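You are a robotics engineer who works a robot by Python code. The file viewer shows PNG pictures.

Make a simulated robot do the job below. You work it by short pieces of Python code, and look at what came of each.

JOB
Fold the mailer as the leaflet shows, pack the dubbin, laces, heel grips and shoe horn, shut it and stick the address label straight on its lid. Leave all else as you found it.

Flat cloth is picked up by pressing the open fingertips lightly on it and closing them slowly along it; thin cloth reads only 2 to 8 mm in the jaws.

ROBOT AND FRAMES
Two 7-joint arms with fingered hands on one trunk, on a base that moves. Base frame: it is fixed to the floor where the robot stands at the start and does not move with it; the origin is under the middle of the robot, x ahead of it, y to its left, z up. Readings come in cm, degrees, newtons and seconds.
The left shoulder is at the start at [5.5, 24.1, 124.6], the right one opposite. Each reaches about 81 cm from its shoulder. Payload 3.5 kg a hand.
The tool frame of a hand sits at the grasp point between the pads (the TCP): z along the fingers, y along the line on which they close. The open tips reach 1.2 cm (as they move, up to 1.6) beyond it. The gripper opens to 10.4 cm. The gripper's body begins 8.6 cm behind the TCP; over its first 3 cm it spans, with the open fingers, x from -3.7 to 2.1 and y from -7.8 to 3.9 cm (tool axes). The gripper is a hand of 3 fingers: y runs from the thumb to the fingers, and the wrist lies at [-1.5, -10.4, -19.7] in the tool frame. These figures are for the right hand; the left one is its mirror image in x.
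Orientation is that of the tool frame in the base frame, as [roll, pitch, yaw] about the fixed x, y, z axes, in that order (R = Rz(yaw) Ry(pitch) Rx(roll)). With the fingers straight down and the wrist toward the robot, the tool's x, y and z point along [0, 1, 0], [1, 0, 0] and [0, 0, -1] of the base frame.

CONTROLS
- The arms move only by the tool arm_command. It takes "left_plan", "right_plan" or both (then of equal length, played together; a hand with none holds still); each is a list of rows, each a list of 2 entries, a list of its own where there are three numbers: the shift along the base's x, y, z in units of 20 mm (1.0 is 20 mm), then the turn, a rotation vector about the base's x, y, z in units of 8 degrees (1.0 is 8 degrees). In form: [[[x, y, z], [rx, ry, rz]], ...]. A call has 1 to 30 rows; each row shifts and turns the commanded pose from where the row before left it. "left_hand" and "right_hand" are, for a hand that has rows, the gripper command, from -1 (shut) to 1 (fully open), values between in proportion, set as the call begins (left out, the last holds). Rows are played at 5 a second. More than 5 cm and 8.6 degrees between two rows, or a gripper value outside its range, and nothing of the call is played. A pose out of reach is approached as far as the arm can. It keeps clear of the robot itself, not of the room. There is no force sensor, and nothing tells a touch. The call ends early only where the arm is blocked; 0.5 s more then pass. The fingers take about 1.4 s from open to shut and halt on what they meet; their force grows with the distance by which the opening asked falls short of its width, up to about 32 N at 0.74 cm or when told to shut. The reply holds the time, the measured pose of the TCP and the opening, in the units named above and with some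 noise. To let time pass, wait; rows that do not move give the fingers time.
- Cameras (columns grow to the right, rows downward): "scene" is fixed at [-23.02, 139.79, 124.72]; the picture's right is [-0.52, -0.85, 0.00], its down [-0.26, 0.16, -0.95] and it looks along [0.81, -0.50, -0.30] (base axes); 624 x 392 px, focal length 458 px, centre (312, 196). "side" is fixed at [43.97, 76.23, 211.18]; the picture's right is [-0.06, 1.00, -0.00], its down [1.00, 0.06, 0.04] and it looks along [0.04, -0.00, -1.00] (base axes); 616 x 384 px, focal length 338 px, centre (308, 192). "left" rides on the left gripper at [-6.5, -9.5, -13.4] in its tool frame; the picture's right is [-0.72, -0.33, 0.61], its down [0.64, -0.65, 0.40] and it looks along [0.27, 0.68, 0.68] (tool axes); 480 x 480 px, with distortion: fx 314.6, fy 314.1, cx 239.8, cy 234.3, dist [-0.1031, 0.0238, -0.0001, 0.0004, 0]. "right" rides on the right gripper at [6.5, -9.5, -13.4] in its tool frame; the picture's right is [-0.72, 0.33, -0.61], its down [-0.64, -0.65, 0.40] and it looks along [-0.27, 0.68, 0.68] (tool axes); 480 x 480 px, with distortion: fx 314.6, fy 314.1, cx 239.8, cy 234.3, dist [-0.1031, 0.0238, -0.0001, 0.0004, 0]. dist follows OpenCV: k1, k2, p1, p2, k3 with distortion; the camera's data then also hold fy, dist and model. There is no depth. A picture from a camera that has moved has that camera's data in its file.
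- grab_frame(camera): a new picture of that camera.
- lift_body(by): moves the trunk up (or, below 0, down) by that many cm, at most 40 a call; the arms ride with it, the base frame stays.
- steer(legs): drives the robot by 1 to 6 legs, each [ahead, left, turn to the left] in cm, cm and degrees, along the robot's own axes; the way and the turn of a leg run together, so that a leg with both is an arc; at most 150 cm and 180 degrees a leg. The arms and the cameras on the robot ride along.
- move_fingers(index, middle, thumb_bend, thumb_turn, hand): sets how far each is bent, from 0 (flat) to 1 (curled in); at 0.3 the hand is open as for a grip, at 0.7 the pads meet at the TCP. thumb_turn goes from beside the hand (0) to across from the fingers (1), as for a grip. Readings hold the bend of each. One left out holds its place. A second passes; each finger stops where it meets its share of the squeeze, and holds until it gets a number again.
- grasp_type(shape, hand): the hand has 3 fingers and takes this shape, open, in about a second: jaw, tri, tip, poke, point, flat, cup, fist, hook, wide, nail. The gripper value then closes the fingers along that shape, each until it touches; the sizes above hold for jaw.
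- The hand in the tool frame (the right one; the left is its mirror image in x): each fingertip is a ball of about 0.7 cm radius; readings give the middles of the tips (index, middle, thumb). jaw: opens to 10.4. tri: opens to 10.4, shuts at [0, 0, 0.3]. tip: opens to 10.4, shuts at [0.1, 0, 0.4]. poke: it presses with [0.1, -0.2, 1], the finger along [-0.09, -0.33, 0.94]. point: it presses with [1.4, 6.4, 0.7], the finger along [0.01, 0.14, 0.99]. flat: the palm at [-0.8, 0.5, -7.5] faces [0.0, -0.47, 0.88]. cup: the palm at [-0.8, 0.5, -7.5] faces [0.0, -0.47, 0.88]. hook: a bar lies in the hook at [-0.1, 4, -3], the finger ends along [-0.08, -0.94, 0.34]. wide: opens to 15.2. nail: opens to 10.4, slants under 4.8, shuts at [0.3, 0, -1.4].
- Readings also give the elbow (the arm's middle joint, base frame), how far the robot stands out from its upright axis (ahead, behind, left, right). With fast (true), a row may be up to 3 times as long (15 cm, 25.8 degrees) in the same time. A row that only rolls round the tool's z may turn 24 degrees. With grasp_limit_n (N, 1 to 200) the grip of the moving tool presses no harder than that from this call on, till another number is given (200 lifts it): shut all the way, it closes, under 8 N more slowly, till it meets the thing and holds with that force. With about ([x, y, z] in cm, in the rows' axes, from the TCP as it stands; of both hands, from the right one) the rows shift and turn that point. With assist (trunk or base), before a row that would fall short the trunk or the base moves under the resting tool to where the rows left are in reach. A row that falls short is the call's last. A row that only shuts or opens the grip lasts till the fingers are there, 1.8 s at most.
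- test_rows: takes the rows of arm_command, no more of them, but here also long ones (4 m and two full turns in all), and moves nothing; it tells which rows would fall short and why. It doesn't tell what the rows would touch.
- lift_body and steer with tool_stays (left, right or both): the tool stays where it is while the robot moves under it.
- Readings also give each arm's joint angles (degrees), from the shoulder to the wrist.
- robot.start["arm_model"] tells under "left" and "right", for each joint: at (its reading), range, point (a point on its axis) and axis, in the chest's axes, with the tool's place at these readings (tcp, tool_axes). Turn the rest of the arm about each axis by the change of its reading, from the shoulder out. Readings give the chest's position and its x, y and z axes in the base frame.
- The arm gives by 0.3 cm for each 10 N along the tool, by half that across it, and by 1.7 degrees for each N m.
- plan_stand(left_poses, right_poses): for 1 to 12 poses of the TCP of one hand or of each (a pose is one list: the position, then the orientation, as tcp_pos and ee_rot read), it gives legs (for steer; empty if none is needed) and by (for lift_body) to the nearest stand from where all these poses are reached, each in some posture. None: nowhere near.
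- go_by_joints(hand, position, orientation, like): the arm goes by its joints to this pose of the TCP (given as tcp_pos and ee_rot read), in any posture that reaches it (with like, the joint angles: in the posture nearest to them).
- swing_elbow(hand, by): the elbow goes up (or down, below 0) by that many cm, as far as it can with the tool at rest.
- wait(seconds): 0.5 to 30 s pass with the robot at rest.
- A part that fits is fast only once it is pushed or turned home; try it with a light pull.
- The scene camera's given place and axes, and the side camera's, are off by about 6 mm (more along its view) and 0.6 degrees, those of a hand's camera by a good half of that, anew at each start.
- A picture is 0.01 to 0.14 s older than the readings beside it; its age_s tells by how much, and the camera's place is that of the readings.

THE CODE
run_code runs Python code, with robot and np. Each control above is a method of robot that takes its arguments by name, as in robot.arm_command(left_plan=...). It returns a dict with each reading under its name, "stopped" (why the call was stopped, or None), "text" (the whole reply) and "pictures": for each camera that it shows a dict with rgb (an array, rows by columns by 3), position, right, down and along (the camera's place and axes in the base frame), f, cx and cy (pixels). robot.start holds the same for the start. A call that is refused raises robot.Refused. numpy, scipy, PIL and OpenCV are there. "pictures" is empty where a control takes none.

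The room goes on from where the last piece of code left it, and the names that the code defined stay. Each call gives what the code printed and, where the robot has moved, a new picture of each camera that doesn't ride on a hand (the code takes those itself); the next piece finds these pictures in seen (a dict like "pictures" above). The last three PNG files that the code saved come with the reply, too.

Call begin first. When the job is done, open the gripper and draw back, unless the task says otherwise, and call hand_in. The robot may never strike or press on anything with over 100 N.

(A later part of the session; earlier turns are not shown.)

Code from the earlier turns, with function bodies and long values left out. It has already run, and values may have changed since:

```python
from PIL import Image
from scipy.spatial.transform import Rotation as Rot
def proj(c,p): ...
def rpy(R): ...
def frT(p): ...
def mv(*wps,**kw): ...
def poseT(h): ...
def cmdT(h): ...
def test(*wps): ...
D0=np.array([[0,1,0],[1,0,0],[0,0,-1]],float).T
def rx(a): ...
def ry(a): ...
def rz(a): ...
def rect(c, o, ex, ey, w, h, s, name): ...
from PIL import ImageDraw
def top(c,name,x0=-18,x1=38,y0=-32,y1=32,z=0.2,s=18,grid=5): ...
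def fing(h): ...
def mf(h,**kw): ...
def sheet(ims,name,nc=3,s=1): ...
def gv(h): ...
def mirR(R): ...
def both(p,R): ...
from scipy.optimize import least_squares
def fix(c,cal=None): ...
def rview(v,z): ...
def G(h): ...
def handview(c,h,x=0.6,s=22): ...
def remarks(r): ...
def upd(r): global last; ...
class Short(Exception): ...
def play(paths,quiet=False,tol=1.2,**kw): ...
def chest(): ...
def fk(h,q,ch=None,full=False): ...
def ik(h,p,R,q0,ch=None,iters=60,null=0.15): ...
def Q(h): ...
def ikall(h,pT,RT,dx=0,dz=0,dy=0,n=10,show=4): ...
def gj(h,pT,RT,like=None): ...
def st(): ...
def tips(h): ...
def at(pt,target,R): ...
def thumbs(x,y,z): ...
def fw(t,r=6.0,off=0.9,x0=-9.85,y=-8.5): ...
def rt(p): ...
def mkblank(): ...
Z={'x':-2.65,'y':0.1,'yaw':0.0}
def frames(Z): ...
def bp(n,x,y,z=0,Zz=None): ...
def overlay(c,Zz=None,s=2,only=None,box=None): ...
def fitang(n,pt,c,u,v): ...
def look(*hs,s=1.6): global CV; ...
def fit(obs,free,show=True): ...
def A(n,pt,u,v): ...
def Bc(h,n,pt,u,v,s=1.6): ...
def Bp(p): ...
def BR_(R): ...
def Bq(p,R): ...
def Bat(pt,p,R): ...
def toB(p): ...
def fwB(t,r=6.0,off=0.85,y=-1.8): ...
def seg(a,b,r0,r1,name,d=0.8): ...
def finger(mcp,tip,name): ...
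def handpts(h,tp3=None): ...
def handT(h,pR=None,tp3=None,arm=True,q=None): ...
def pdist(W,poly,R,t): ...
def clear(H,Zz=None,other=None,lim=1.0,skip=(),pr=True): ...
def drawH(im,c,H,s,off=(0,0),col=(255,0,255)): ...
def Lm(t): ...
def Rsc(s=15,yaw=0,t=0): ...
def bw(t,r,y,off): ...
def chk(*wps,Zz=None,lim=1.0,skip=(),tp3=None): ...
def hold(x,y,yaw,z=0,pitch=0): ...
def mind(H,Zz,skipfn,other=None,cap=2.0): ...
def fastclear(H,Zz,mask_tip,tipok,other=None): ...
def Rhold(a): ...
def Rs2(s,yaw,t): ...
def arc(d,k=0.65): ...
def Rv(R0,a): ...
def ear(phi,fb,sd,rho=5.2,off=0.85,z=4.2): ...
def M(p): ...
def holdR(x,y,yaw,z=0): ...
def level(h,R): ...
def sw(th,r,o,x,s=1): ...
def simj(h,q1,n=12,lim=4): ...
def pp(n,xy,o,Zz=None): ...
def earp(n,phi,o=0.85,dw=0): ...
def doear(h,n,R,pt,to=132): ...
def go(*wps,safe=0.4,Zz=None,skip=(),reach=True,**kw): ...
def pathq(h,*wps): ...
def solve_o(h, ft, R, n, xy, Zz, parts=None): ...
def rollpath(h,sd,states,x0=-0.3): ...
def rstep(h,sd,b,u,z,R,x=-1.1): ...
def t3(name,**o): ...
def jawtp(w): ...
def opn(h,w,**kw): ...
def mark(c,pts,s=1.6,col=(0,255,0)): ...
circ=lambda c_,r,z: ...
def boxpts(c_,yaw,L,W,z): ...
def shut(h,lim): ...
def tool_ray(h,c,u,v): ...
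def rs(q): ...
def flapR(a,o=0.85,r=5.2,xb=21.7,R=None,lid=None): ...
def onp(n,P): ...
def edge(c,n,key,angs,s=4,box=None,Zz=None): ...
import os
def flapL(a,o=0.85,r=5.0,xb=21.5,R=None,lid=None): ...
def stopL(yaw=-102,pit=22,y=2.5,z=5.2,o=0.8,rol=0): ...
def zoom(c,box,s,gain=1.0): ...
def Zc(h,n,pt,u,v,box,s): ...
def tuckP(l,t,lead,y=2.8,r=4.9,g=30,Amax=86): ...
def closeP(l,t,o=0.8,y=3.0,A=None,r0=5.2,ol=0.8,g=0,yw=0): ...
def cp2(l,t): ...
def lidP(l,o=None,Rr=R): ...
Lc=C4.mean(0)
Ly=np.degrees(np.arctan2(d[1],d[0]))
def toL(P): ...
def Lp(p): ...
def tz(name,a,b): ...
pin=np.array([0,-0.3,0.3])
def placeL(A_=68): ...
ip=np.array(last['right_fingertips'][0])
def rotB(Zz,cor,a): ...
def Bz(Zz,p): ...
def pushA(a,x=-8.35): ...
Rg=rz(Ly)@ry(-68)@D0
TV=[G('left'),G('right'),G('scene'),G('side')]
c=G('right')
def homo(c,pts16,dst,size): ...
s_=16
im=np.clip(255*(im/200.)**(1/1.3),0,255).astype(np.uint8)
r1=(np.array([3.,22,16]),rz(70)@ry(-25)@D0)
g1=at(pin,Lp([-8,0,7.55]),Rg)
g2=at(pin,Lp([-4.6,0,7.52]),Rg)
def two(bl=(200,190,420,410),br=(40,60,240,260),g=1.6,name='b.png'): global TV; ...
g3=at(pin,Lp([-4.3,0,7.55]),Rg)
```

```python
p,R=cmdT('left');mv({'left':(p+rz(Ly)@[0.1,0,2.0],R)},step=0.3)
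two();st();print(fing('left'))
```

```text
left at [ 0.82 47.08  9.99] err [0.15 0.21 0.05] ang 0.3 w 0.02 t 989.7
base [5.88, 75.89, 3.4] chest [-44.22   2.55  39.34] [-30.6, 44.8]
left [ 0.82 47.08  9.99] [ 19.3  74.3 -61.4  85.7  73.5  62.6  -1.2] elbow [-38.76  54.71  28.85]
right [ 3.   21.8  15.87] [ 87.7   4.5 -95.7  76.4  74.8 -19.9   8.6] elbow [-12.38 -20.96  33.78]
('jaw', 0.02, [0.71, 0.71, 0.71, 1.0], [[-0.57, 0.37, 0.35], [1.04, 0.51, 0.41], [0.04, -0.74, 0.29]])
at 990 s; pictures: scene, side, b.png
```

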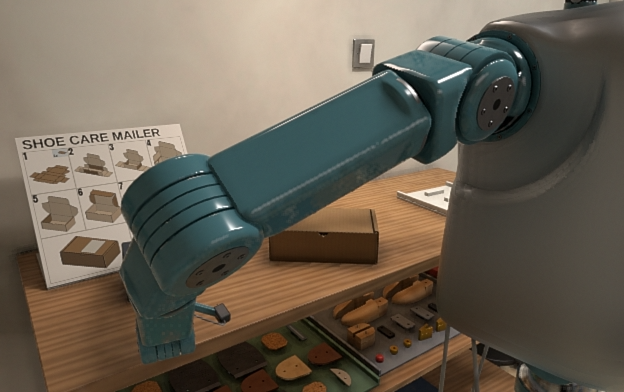

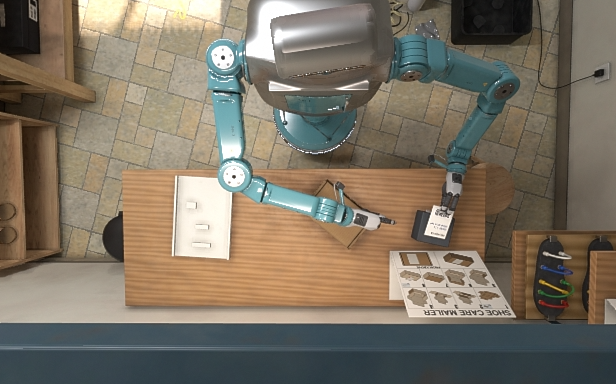

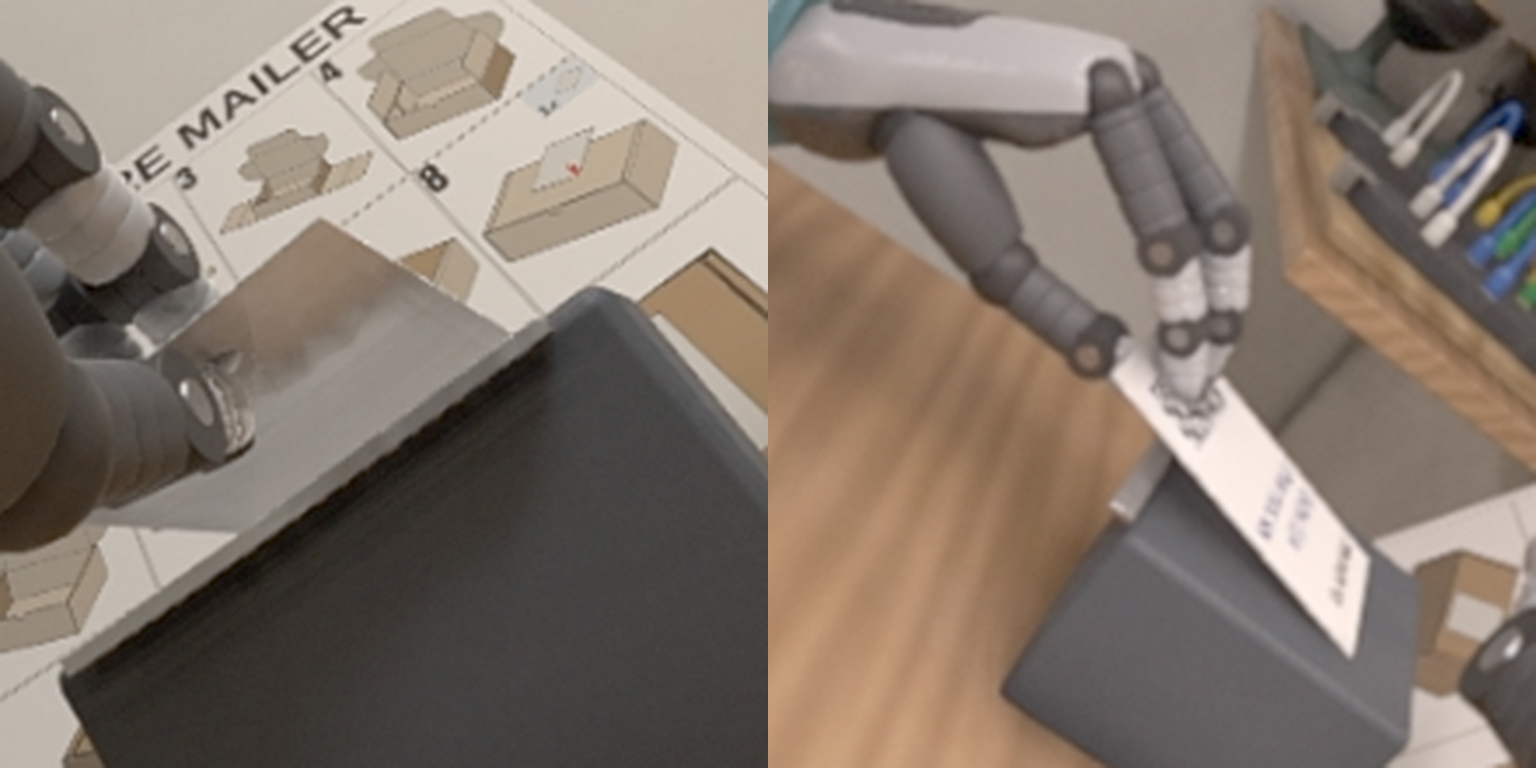

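```python
p,R=cmdT('left');mv({'left':(p+rz(Ly)@[0.5,0,2.5],R)},{'left':(p+rz(Ly)@[0.5,0,6.5],R)},step=0.4)
upd(robot.wait(seconds=1.5))
two(bl=(180,180,440,440),br=(60,20,280,240));st();print(fing('left'))
```

```text
left at [ 1.12 46.81 16.33] err [-0.05  0.04 -0.11] ang 0.2 w 0.02 t 993.5
base [5.88, 75.89, 3.4] chest [-44.23   2.55  39.34] [-30.6, 44.8]
left [ 1.11 46.79 16.31] [ 19.5  84.2 -58.3  97.8  80.1  58.7  -4.2] elbow [-39.76  56.19  34.36]
right [ 3.   21.8  15.88] [ 87.7   4.5 -95.7  76.4  74.8 -19.9   8.6] elbow [-12.38 -20.96  33.78]
('jaw', 0.02, [0.7, 0.71, 0.7, 1.0], [[-0.48, 0.5, 0.38], [1.03, 0.48, 0.35], [-0.02, -0.69, 0.28]])
at 995 s; pictures: scene, side, b.png
```

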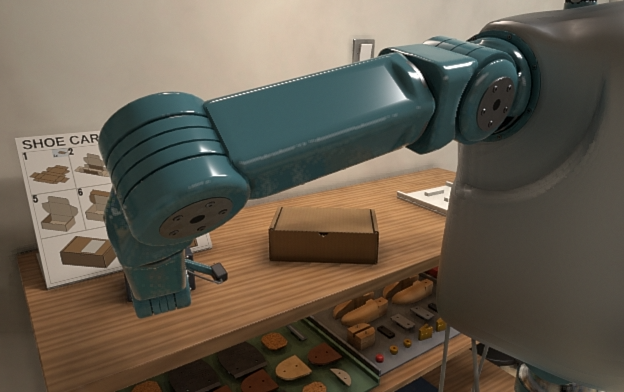

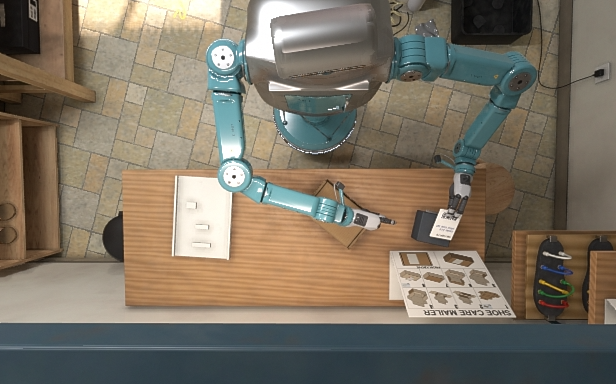

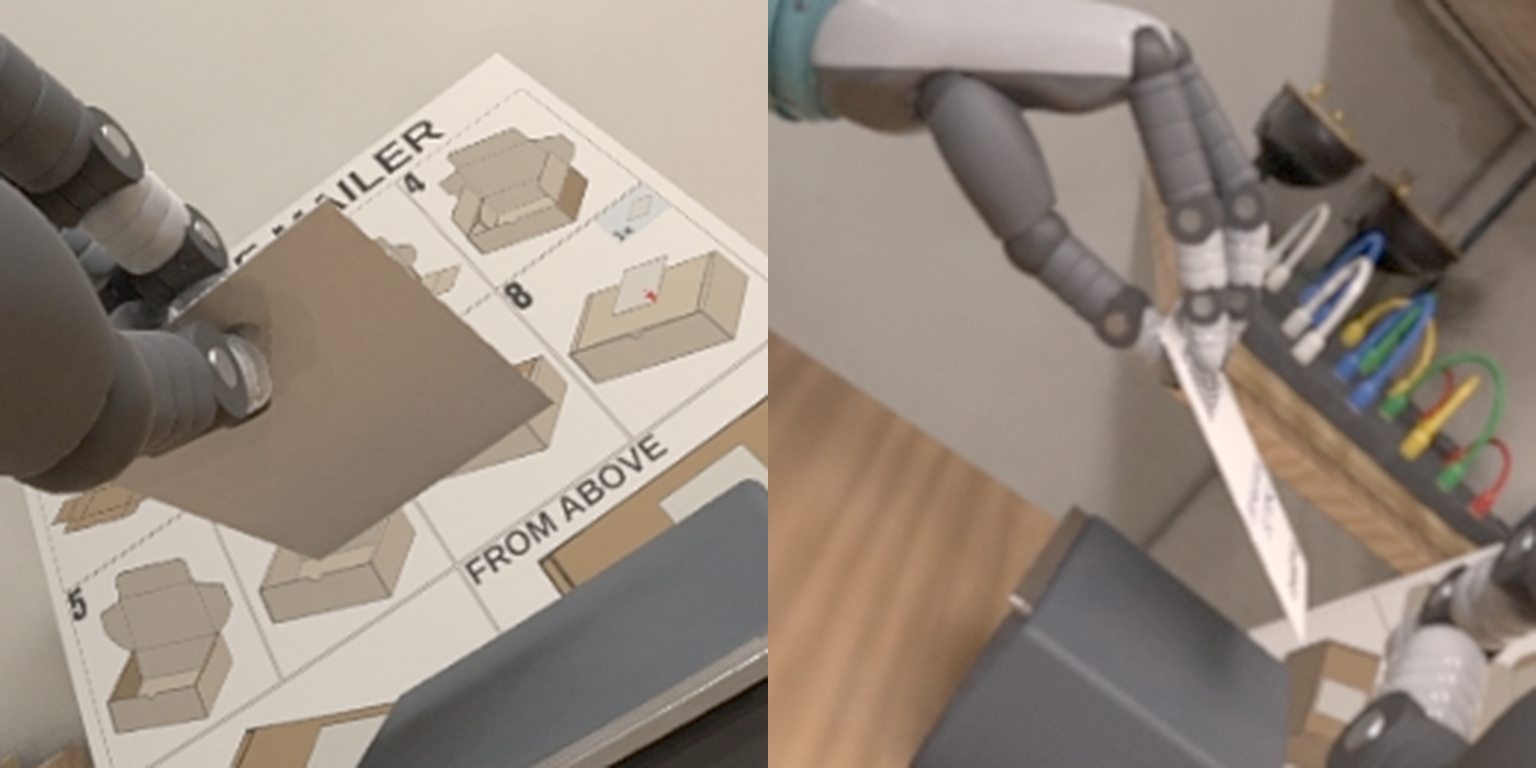

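```python
LW,LLn=7.59,11.34
LC={'FL':[-LLn/2,LW/2,0],'FR':[-LLn/2,-LW/2,0],'BR':[LLn/2,-LW/2,0],'BL':[LLn/2,LW/2,0]}
def px(i,box,s,u,v,off=0): return (TV[i],np.array([box[0]+(u-off)/s-.5,box[1]+v/s-.5]))
def fitlab(obs,p0,R0):
    def res(q):
        R=Rot.from_rotvec(q[3:]).as_matrix()@R0
        return np.r_[np.concatenate([proj(c_,frT(q[:3]+R@np.array(LC[k])))[0]-uv for k,(c_,uv) in obs])]
    so=least_squares(res,np.r_[p0,0,0,0],loss='soft_l1',f_scale=1.5)
    R=Rot.from_rotvec(so.x[3:]).as_matrix()@R0
    print('label centre',so.x[:3].round(2),'rpy',rpy(R).round(1),'res',np.linalg.norm(so.fun.reshape(-1,2),axis=1).round(1))
    return so.x[:3],R
bl=(180,180);br=(60,20);sl=768/260;sr=768/220
obs=[('FR',px(0,bl,sl,328,200)),('BR',px(0,bl,sl,553,403)),('BL',px(0,bl,sl,321,559)),('BR',px(1,br,sr,1304,640,768)),('BL',px(1,br,sr,1307,570,768)),('FR',px(1,br,sr,1163,345,768))]
lp_,lR_=fitlab(obs,Lc+[0,0,7],rz(Ly)@ry(25))
p,R=poseT('left');LT=(R.T@(lp_-p),R.T@lR_);print('in tool',LT[0].round(2),LT[1].round(3))
print('tips in label',((tips('left')-lp_)@lR_).round(2))
def labpts(p,R,n=12):
    C=np.array([LC[k] for k in('FL','FR','BR','BL','FL')]);return np.vstack([np.linspace(a,b,n) for a,b in zip(C[:-1],C[1:])])@R.T+p
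Image.fromarray(np.hstack([mark(TV[0],labpts(lp_,lR_)),mark(TV[1],labpts(lp_,lR_))])).save('b.png')
```

```text
label centre [ 5.25 46.16 14.34] rpy [  0.4  26.1 -10.5] res [0.4 0.9 0.9 2.9 1.  4.3]
in tool [ 0.29 -0.25  4.61] [[ 0.03  1.    0.01]
 [-0.07 -0.01  1.  ]
 [ 1.   -0.03  0.07]]
tips in label [[-4.3  -0.64  0.45]
 [-4.28  0.87  0.44]
 [-4.3  -0.17 -0.74]]
at 995 s; pictures: b.png
```

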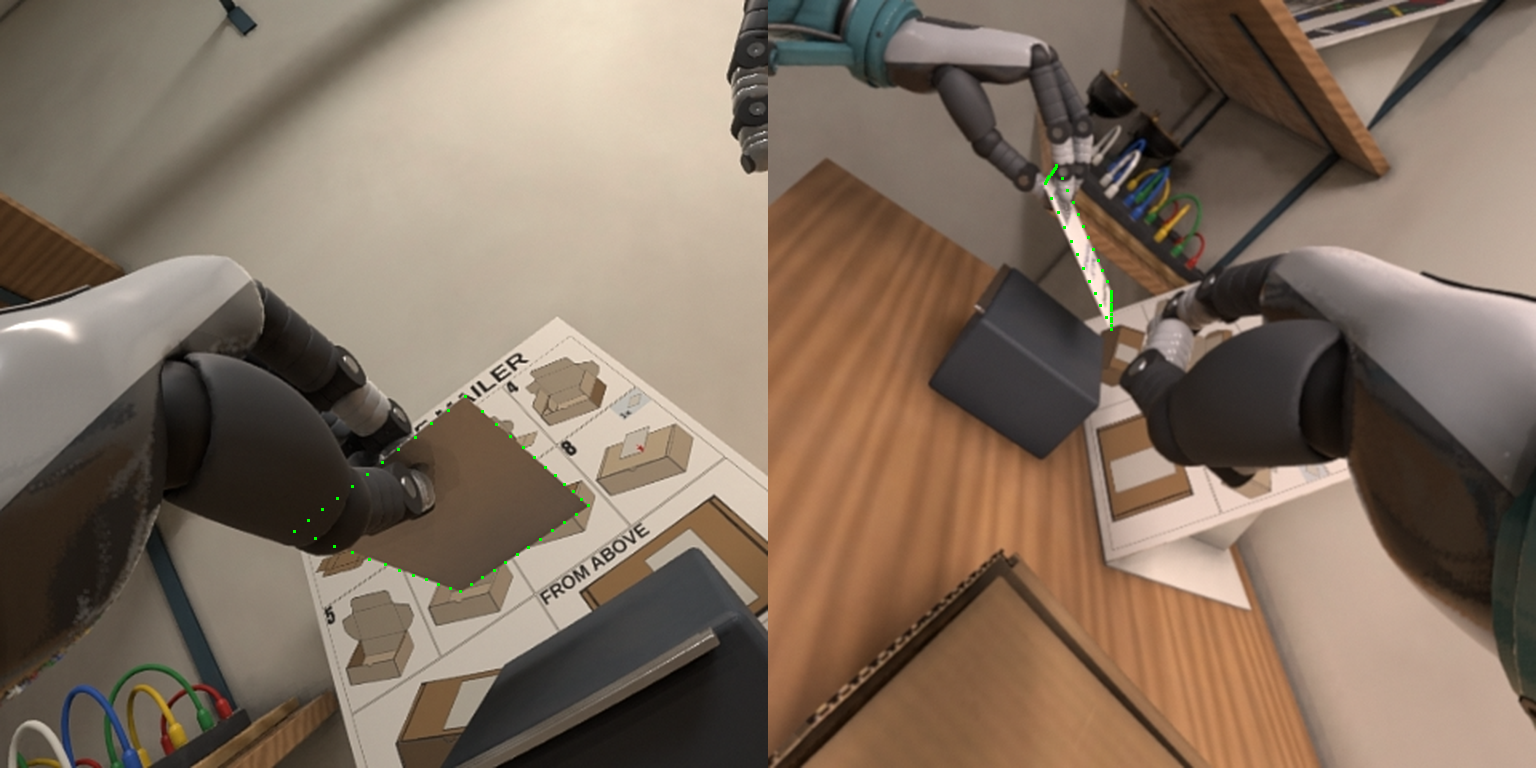

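```python
Rpin=rz(78)@ry(-10)@D0
rh=at(ip,Bp([4.3,-6,15]),Rpin)
go({'right':rh},step=2.5,safe=2)
look('right');st()
Image.fromarray(zoom(CV['right'],(0,80,400,480),3,1.3)).save('d.png')
```

```text
right at [ 2.05 -4.23 13.97] err [ 0.05 -0.2   0.11] ang 0.5 w 9.6 t 997.6
base [5.88, 75.89, 3.4] chest [-44.07   2.51  39.24] [-30.6, 44.8]
left [ 1.12 46.8  16.3 ] [ 19.6  84.4 -58.2  98.   80.2  58.7  -4.2] elbow [-39.76  56.19  34.36]
right [ 2.05 -4.23 13.97] [ 87.4  40.9 -90.5  94.6 108.6 -42.1 -36.5] elbow [-17.52 -39.    34.9 ]
at 998 s; pictures: scene, side, a.png, b.png, d.png
```

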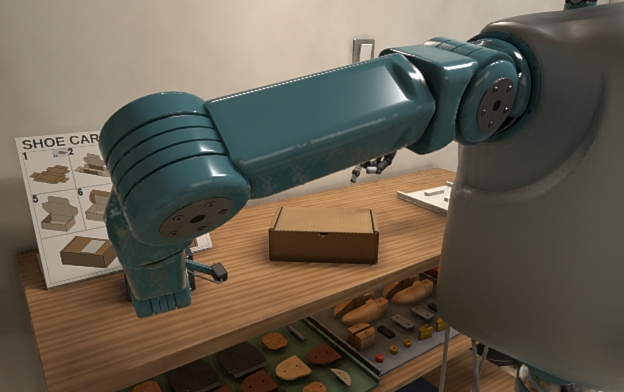

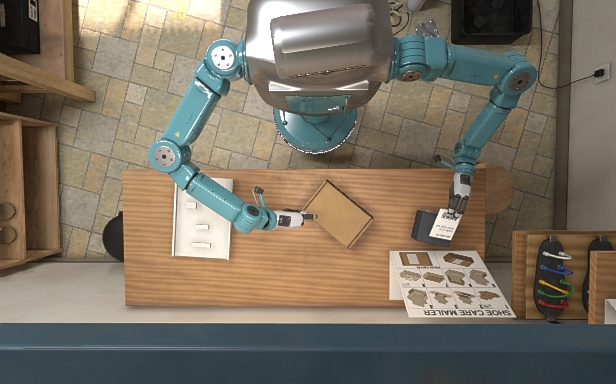

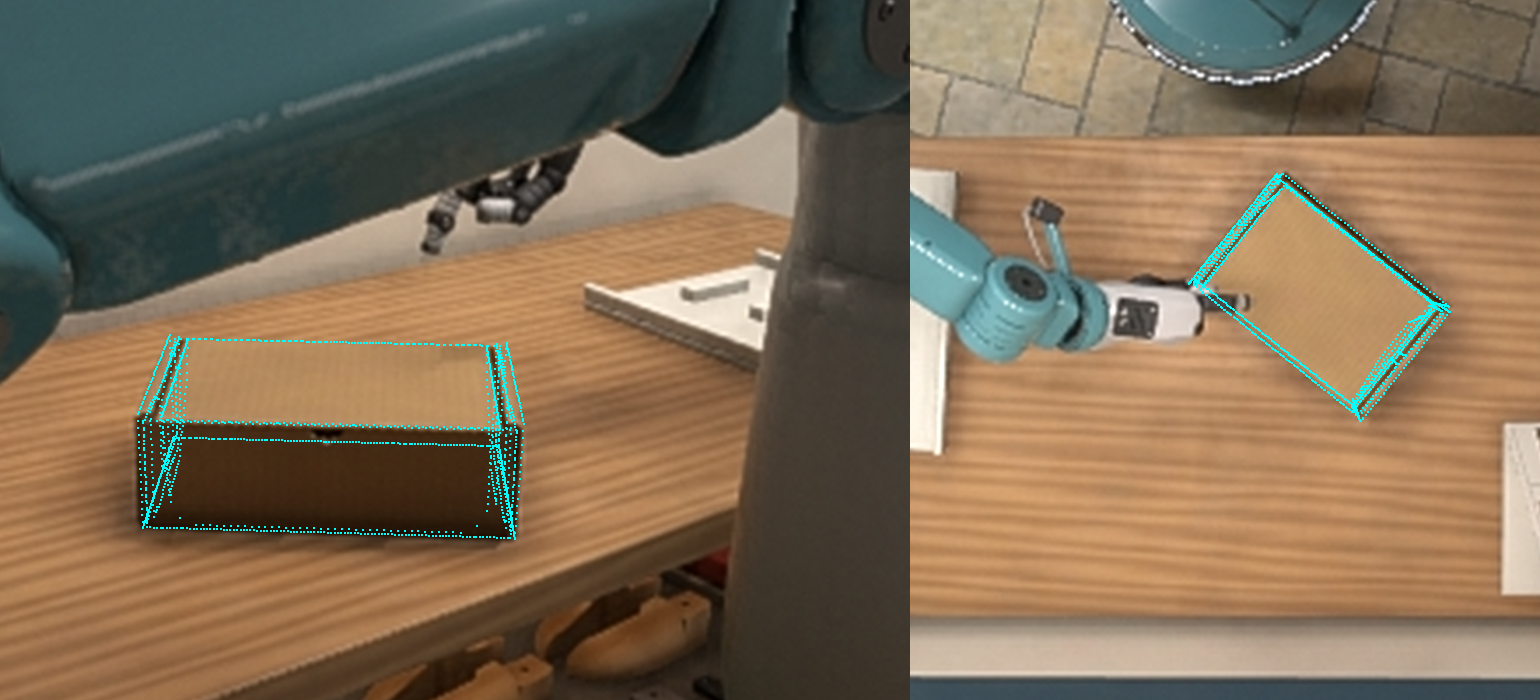

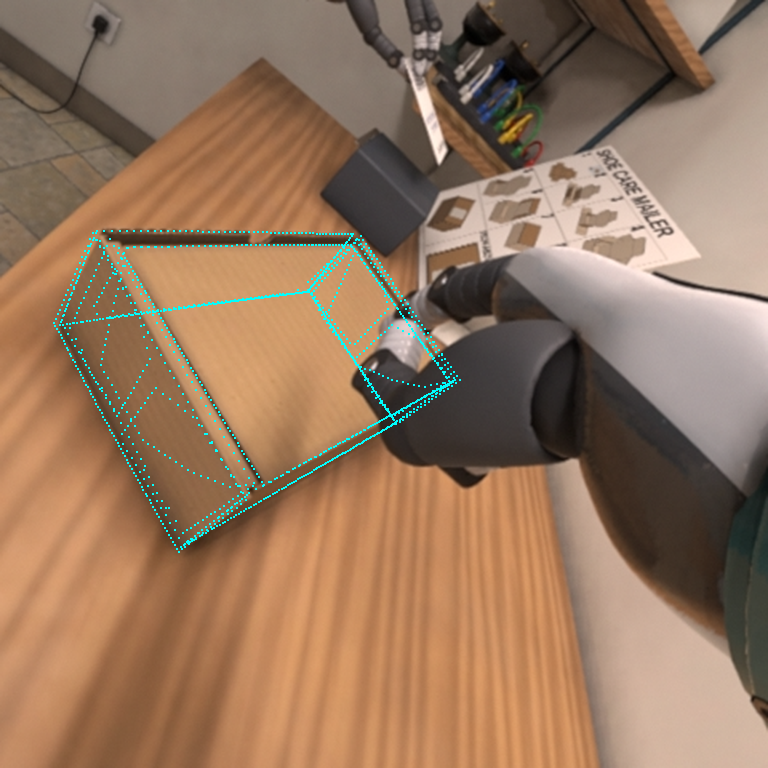

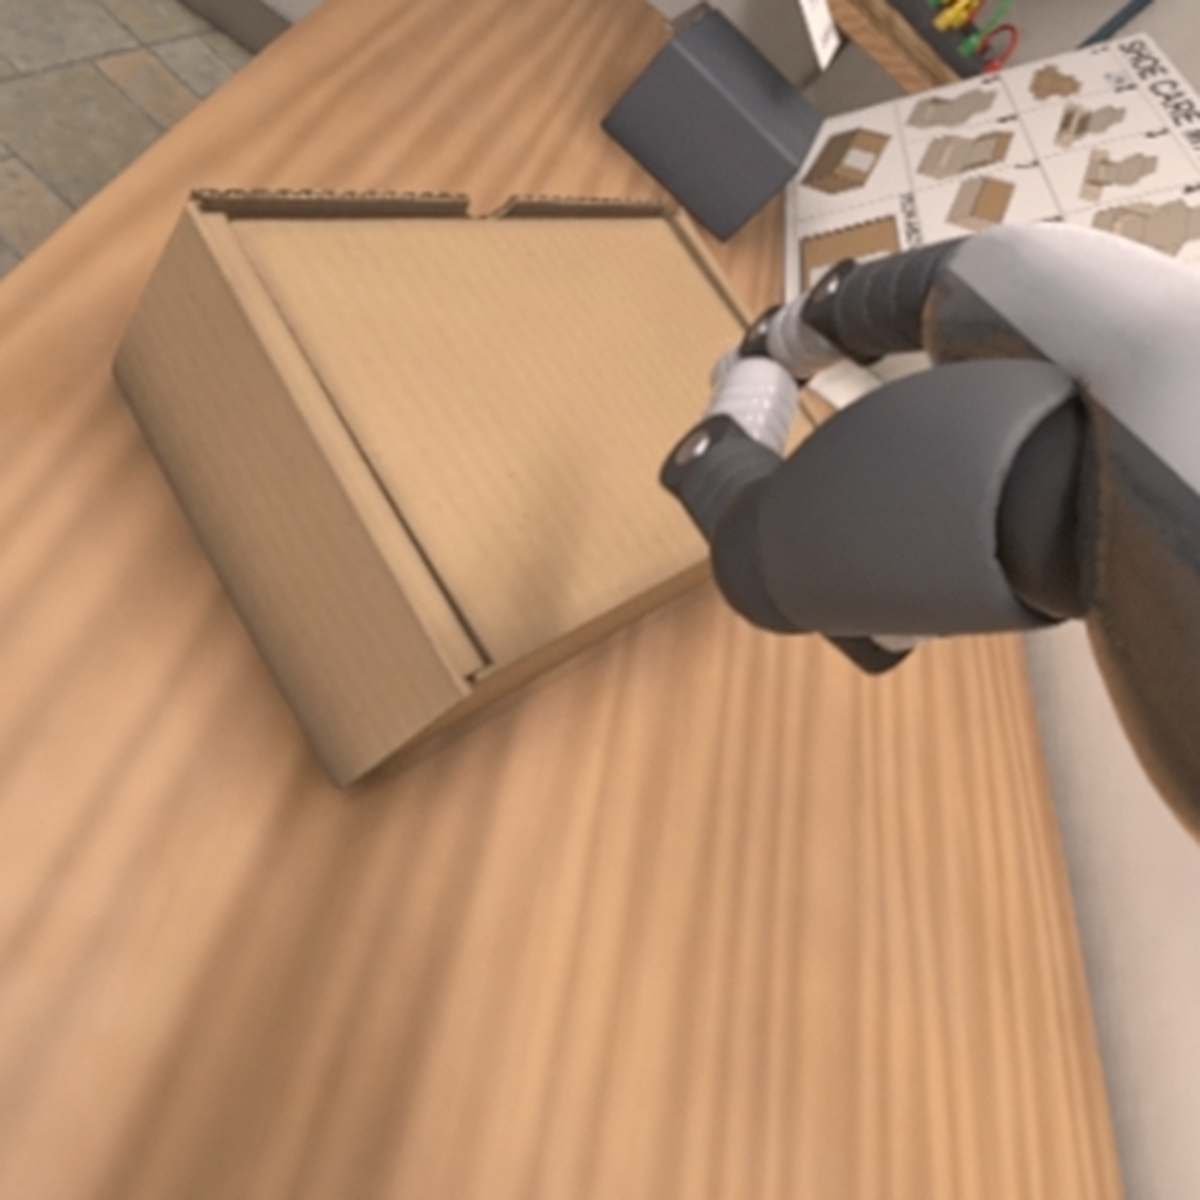

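```python
rv=(np.array([9.5,-1.5,16]),rz(80)@ry(-10)@D0)
go({'right':rv},step=2.5,safe=2)
def labP(xe,y,z,s,yaw=0,roll=0):
    # left TCP pose that puts the middle of the label's far edge at B(xe,y,z), slope s
    Rl_=BR_(rz(yaw)@ry(s)@rx(roll));c_=Bp([xe,y,z])-Rl_@[LLn/2,0,0]
    Rt=Rl_@LT[1].T;return (c_-Rt@LT[0],Rt)
hv=labP(5.72,-2,10,22);mid=(np.array([-1.,30,16.5]),rz(-26)@ry(-70)@D0)
chk({'left':mid},{'left':hv},lim=4);pathq('left',{'left':mid},{'left':hv},{'left':labP(5.72,-2,6.5,22)})
test({'left':mid},{'left':hv},{'left':labP(5.72,-2,6.3,22)});
```

```text
right at [ 9.59 -1.65 16.08] err [ 0.09 -0.15  0.08] ang 0.2 w 9.6 t 999.0
chk n 13 {'l:th2/lid': (3.3, 12), 'l:th2/F': (3.4, 12), 'l:thT/lid': (3.4, 12), 'l:th2/tuck': (3.5, 12), 'l:thT/F': (3.6, 11), 'l:thT/tuck': (3.7, 12)} margin {'left': 30} err {'left': np.float64(0.0)}
0 [ 0.8 44.  16.5] [ 19.  83. -58. 101.  80.  58.  -7.] 0.0
2 [ 0.1 38.4 16.5] [ 19.  81. -58. 107.  78.  56. -12.] 0.0
4 [-0.6 32.8 16.5] [ 19.  77. -57. 111.  76.  53. -17.] 0.0
6 [-1.1 27.2 16.1] [ 20.  71. -58. 114.  74.  49. -21.] 0.0
8 [-1.4 21.6 15.3] [ 22.  64. -58. 114.  71.  44. -24.] 0.0
10 [-1.7 16.  14.6] [ 23.  56. -60. 113.  68.  39. -26.] 0.0
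12 [-2.  10.4 13.8] [ 26.  47. -63. 110.  65.  36. -27.] 0.0
14 [-2.  10.4 10.3] [ 26.  45. -66. 103.  59.  40. -22.] 0.0
every row is in reach
left fingertips at the last pose, as now bent (base frame): [[52.0, 85.7, 92.4], [53.1, 87.2, 92.5], [52.1, 86.5, 91.4]]
at 999 s; pictures: scene, side
```

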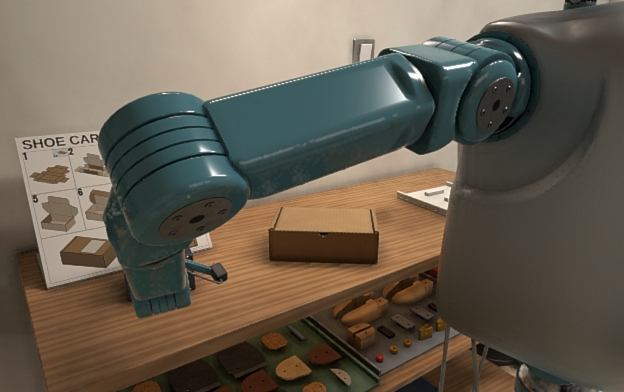

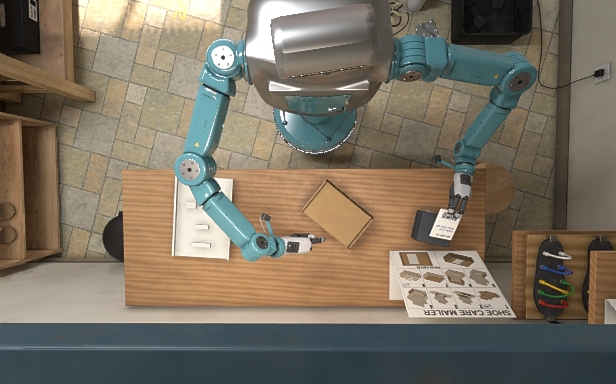

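```python
look('right');bare=CV['right'];bareS=CV['side'];bareC=CV['scene']
Image.fromarray(zoom(bare,(0,120,300,420),4,1.3)).save('c.png')
go({'left':mid},{'left':hv},step=1.4,ang=3,safe=2)
upd(robot.wait(seconds=0.5))
TV=[G('left'),G('right'),G('scene'),G('side')]
def labnow():
    p,R=poseT('left');return p+R@LT[0],R@LT[1]
Image.fromarray(np.hstack([mark(TV[0],labpts(*labnow())),mark(TV[1],labpts(*labnow()))])).save('b.png')
Image.fromarray(zoom(TV[1],(0,120,300,420),4,1.0)).save('d.png');st();print(fing('left'))
```

```text
left at [-1.75 10.45 13.79] err [ 0.25  0.05 -0.  ] ang 0.4 w 0.02 t 1005.0
base [5.88, 75.89, 3.4] chest [-44.07   2.52  39.21] [-30.6, 44.8]
left [-1.75 10.44 13.76] [ 28.9  48.5 -66.3 110.   68.   37.6 -29.2] elbow [-33.05  47.58  18.94]
right [ 9.57 -1.66 16.03] [ 88.4  25.8 -85.2  67.6 117.  -53.2 -50.4] elbow [-13.97 -32.04  34.98]
('jaw', 0.02, [0.71, 0.71, 0.71, 1.0], [[-0.59, 0.33, 0.36], [1.16, 0.58, 0.33], [-0.02, -0.69, 0.28]])
at 1005 s; pictures: scene, side, c.png, b.png, d.png
```

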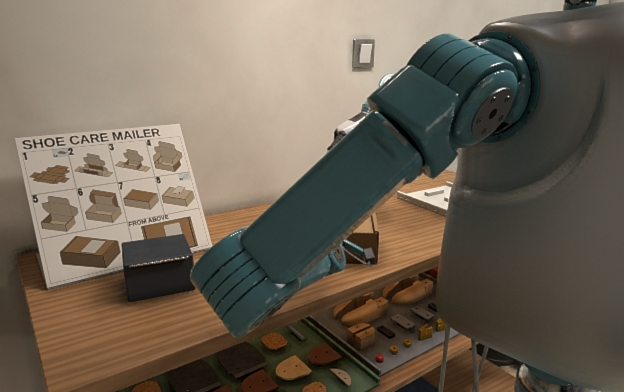

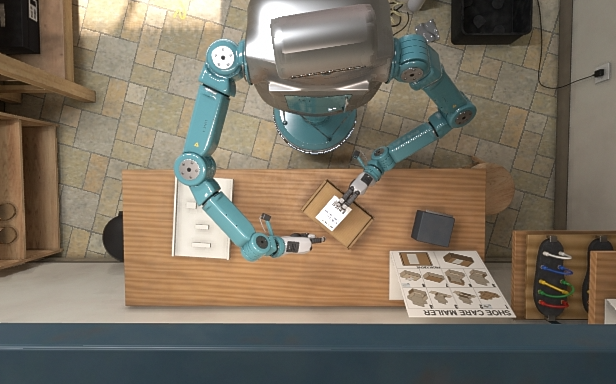

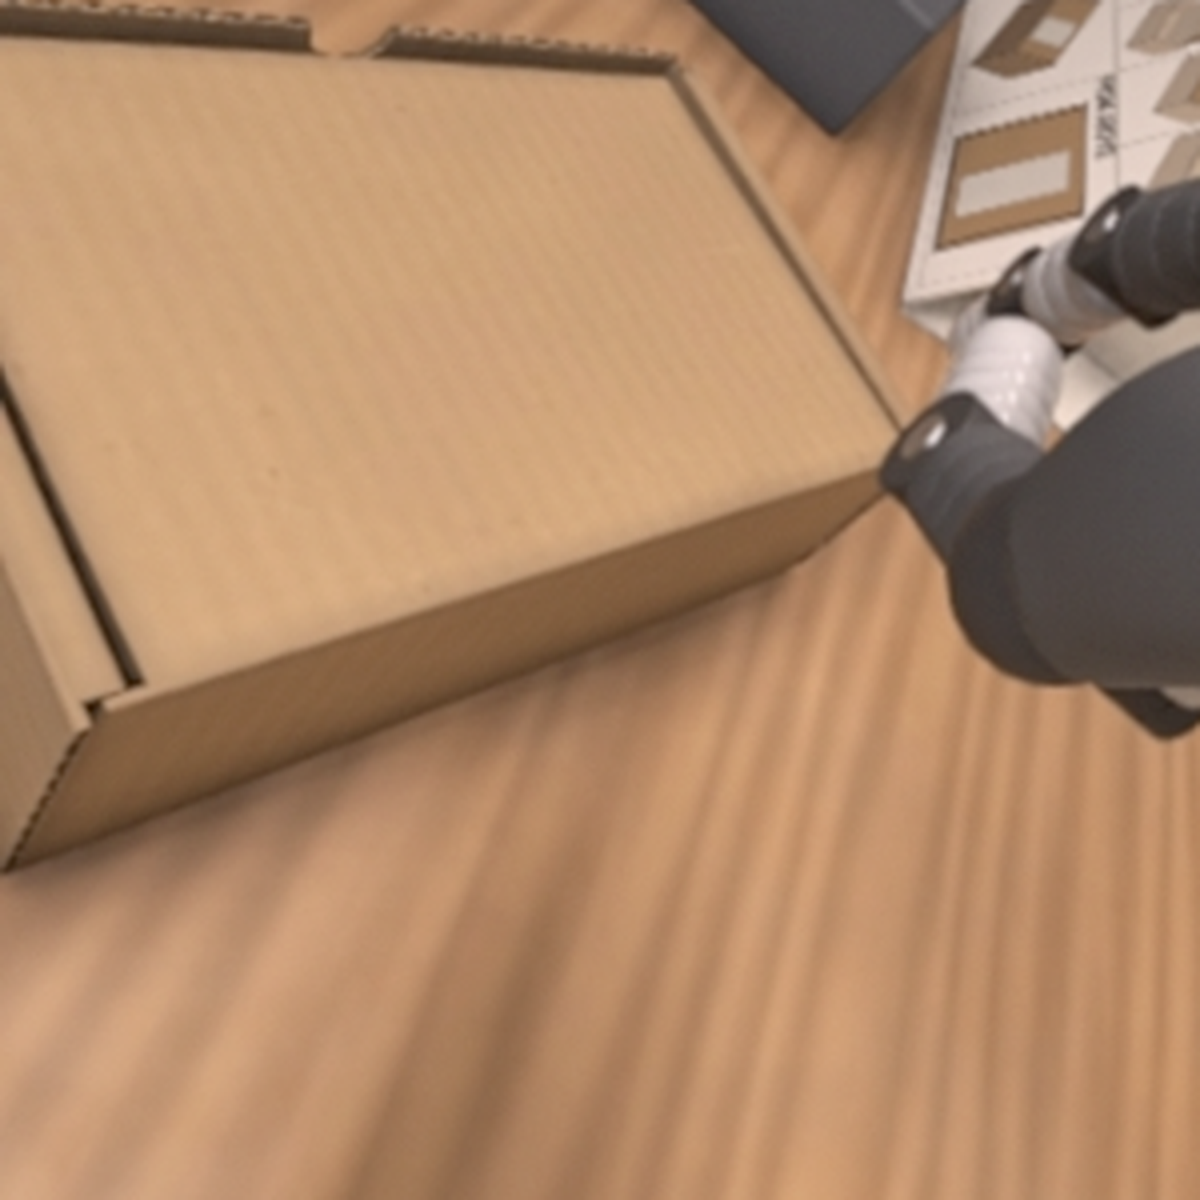

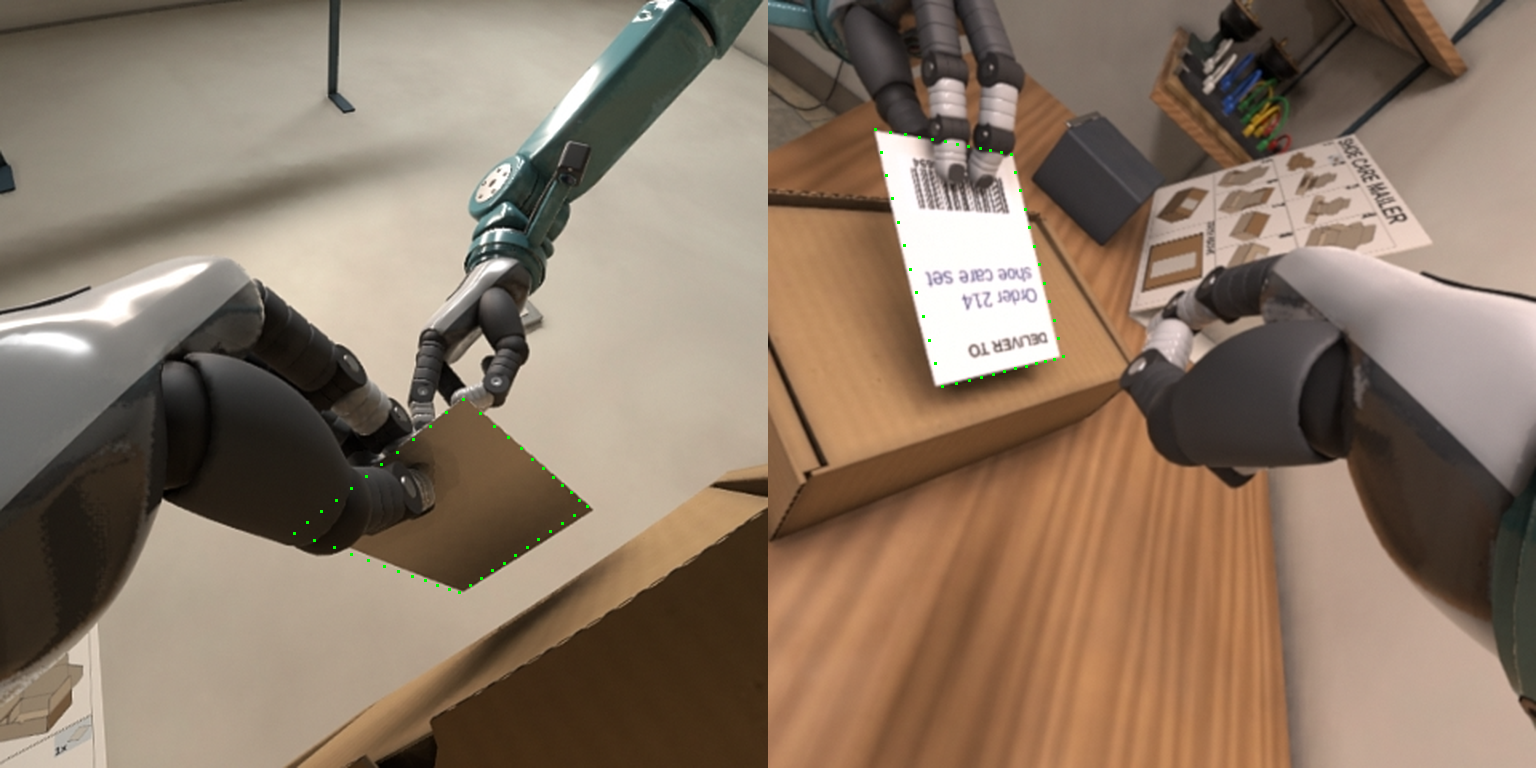

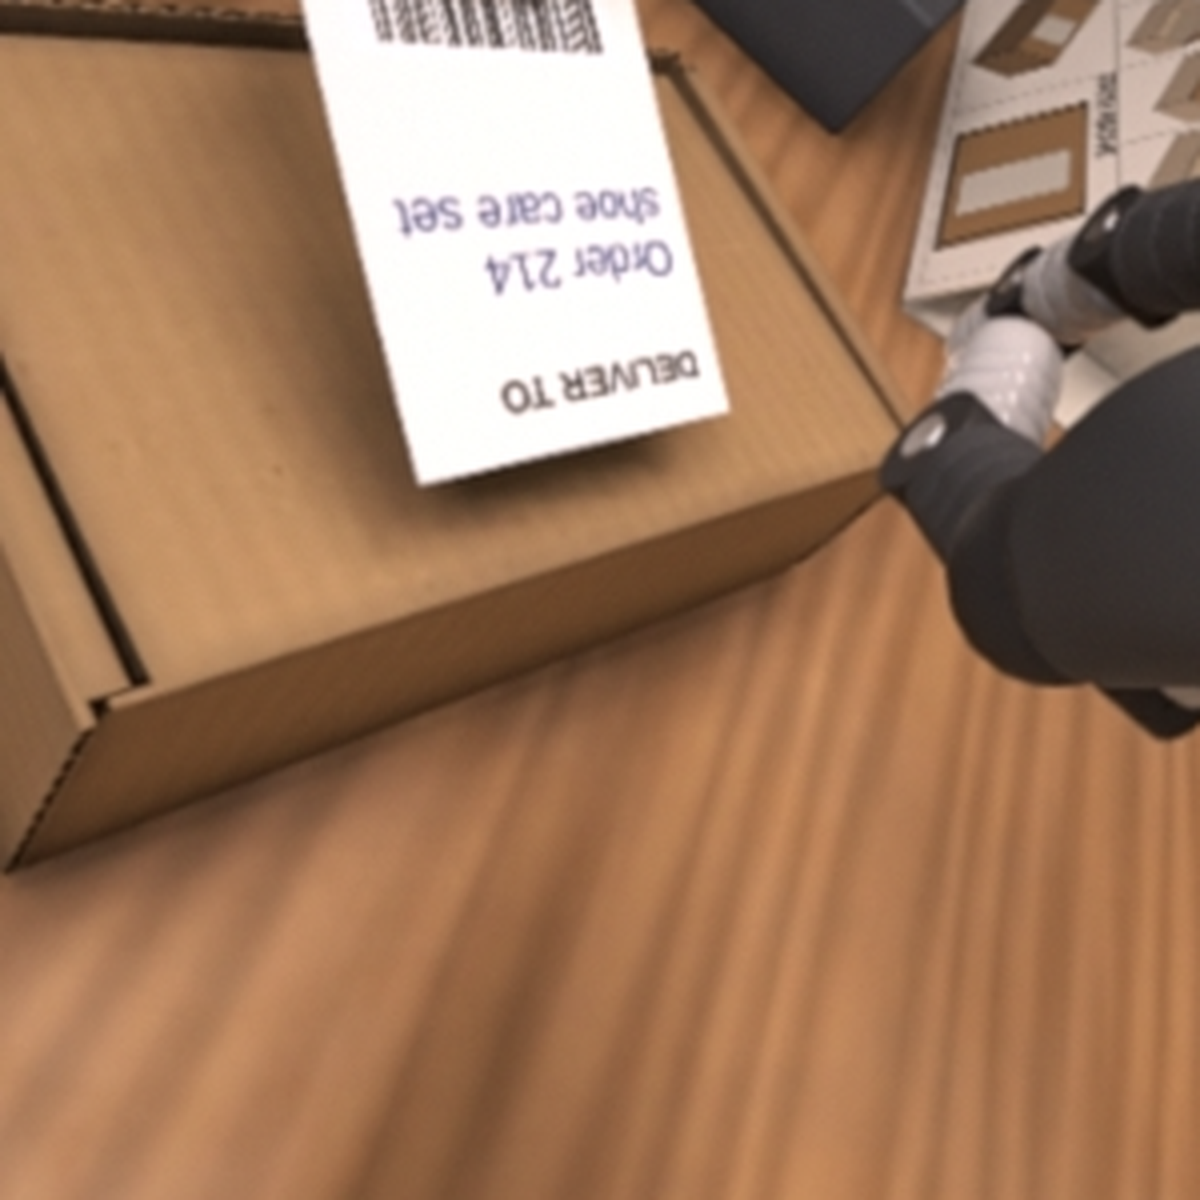

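```python
CV['right']=bare;zb=(0,120)
Z.update(B=89.5,lid=91.5,F=86.5,pitch=0)
fit([Zc('right','lid',(14.45,-10.1),143,686,zb,4),Zc('right','sR',(7.3,-18.7),84,729,zb,4),Zc('right','floor',(7.15,-11.25),6,872,zb,4),Zc('right','floor',(7.15,11.25),812,557,zb,4),Zc('right','lid',(28.35,10.1),668,80,zb,4),Zc('right','F',(-14.35,11),678,58,zb,4),Zc('right','F',(-14.35,0),351,22,zb,4)],['x','y','yaw','z'])
obs=[('BR',px(1,zb,4,420,486)),('BL',px(1,zb,4,730,411)),('FR',px(1,(0,0),1.6,875,130,768)),('FL',px(1,(0,0),1.6,1014,154,768)),('FR',px(0,(0,0),1.6,465,399)),('BR',px(0,(0,0),1.6,593,510)),('BL',px(0,(0,0),1.6,465,591))]
lp_,lR_=fitlab(obs,*labnow())
for k in LC: print(k,toB(lp_+lR_@LC[k]).round(2))
print('rel rpy',rpy(rz(-Z['yaw'])@lR_).round(1))
lp2,lR2=fitlab(obs[:4],*labnow())
for k in LC: print(k,toB(lp2+lR2@LC[k]).round(2))
print('rel rpy',rpy(rz(-Z['yaw'])@lR2).round(1))
I=top(bare,None,x0=-12,x1=17,y0=-6,y1=25,z=7.3,s=30,grid=0)
def topB(c_,z,s=34):
    return rect(c_,Bp([9,13,z]),BR_(np.eye(3))@[0,-1,0],BR_(np.eye(3))@[-1,0,0],26,18,s,None)
def gridB(im,s=34):
    I=Image.fromarray(im);d=ImageDraw.Draw(I)
    for y in(-11.35,-10.1,0,10.1,11.35): d.line([(13-y)*s,0,(13-y)*s,18*s],fill=(0,255,255))
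    for x in(7.3,0,-6.7): d.line([0,(9-x)*s,26*s,(9-x)*s],fill=(0,255,255))
    d.rectangle([(13+2-LW/2)*s,(9-5.72)*s,(13+2+LW/2)*s,(9+5.62)*s],outline=(255,0,0))
    return np.array(I)
Image.fromarray(np.hstack([gridB(topB(bare,7.35)),gridB(topB(bareS,7.35))])).save('c.png')
```

```text
{'x': 2.46, 'y': 9.84, 'yaw': -38.97, 'z': 0.16} res [6.3 1.3 1.1 6.3 1.  1.3 0.6]
label centre [ 1.65  7.81 12.05] rpy [  2.1  23.1 -39.2] res [1.  1.6 0.8 0.5 0.4 0.4 1.2]
FL [-4.5   1.72 14.41]
FR [-4.63 -5.86 14.15]
BR [ 5.79 -5.9   9.7 ]
BL [5.93 1.68 9.96]
rel rpy [ 2.1 23.1 -0.2]
label centre [ 1.65  8.05 11.88] rpy [  2.5  23.7 -38.8] res [0.2 0.4 0.4 0.6]
FL [-4.65  1.87 14.31]
FR [-4.75 -5.71 14.01]
BR [ 5.63 -5.68  9.45]
BL [5.73 1.91 9.75]
rel rpy [ 2.5 23.7  0.2]
at 1005 s; pictures: c.png
```

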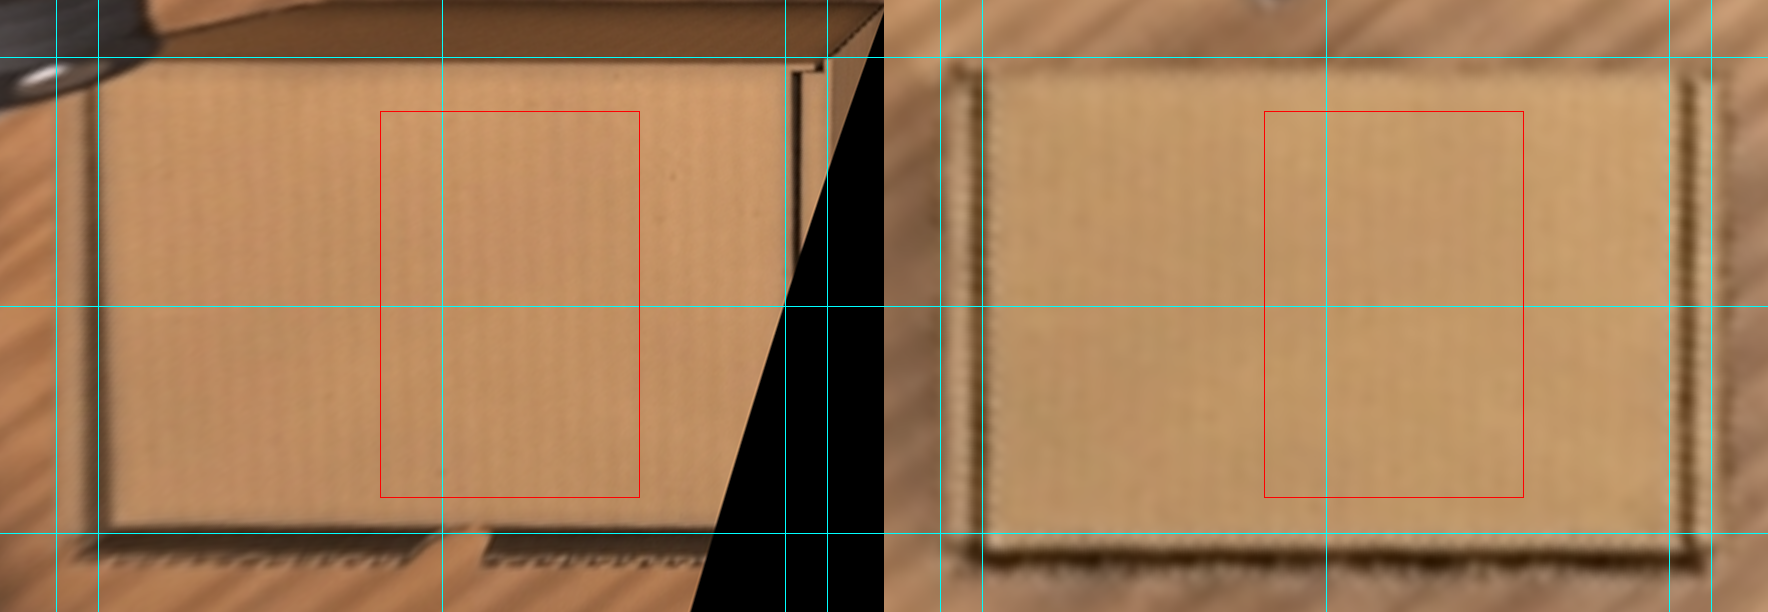

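```python
p,R=poseT('left');lpm=(lp_+lp2)/2;lRm=Rot.from_matrix([lR_,lR2]).mean().as_matrix()
LT=(R.T@(lpm-p),R.T@lRm)
off=poseT('left')[0]-cmdT('left')[0];print(off.round(2))
pr=labP(5.7,-2.08,7.9,21);mv({'left':(pr[0]-off,pr[1])},step=0.4,ang=1.5)
upd(robot.wait(seconds=0.5))
TV=[G('left'),G('right'),G('scene'),G('side')]
lp_,lR_=labnow()
for k in LC: print(k,toB(lp_+lR_@LC[k]).round(2))
Image.fromarray(np.hstack([mark(TV[0],labpts(*labnow())),mark(TV[1],labpts(*labnow()))])).save('b.png')
Image.fromarray(np.hstack([zoom(TV[1],(0,90,240,330),3.6,1.0),zoom(TV[0],(250,240,430,420),4.8,1.5)])).save('d.png');st();print(fing('left'))
```

```text
[ 0.25  0.04 -0.03]
left at [-2.2  10.37 11.62] err [ 0.04 -0.12  0.04] ang 0.4 w 0.02 t 1007.0
FL [-4.94  1.47 12.01]
FR [-4.99 -6.12 11.99]
BR [ 5.59 -6.17  7.92]
BL [5.64 1.42 7.94]
base [5.88, 75.89, 3.4] chest [-44.07   2.51  39.21] [-30.6, 44.8]
left [-2.2  10.38 11.59] [ 27.9  45.6 -68.6 104.1  63.   43.9 -24.3] elbow [-32.84  46.35  17.72]
right [ 9.57 -1.66 16.03] [ 88.4  25.8 -85.2  67.6 117.  -53.2 -50.4] elbow [-13.97 -32.04  34.98]
('jaw', 0.02, [0.71, 0.71, 0.71, 1.0], [[-0.59, 0.33, 0.36], [1.16, 0.58, 0.33], [-0.02, -0.69, 0.28]])
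at 1007 s; pictures: scene, side, b.png, d.png
```

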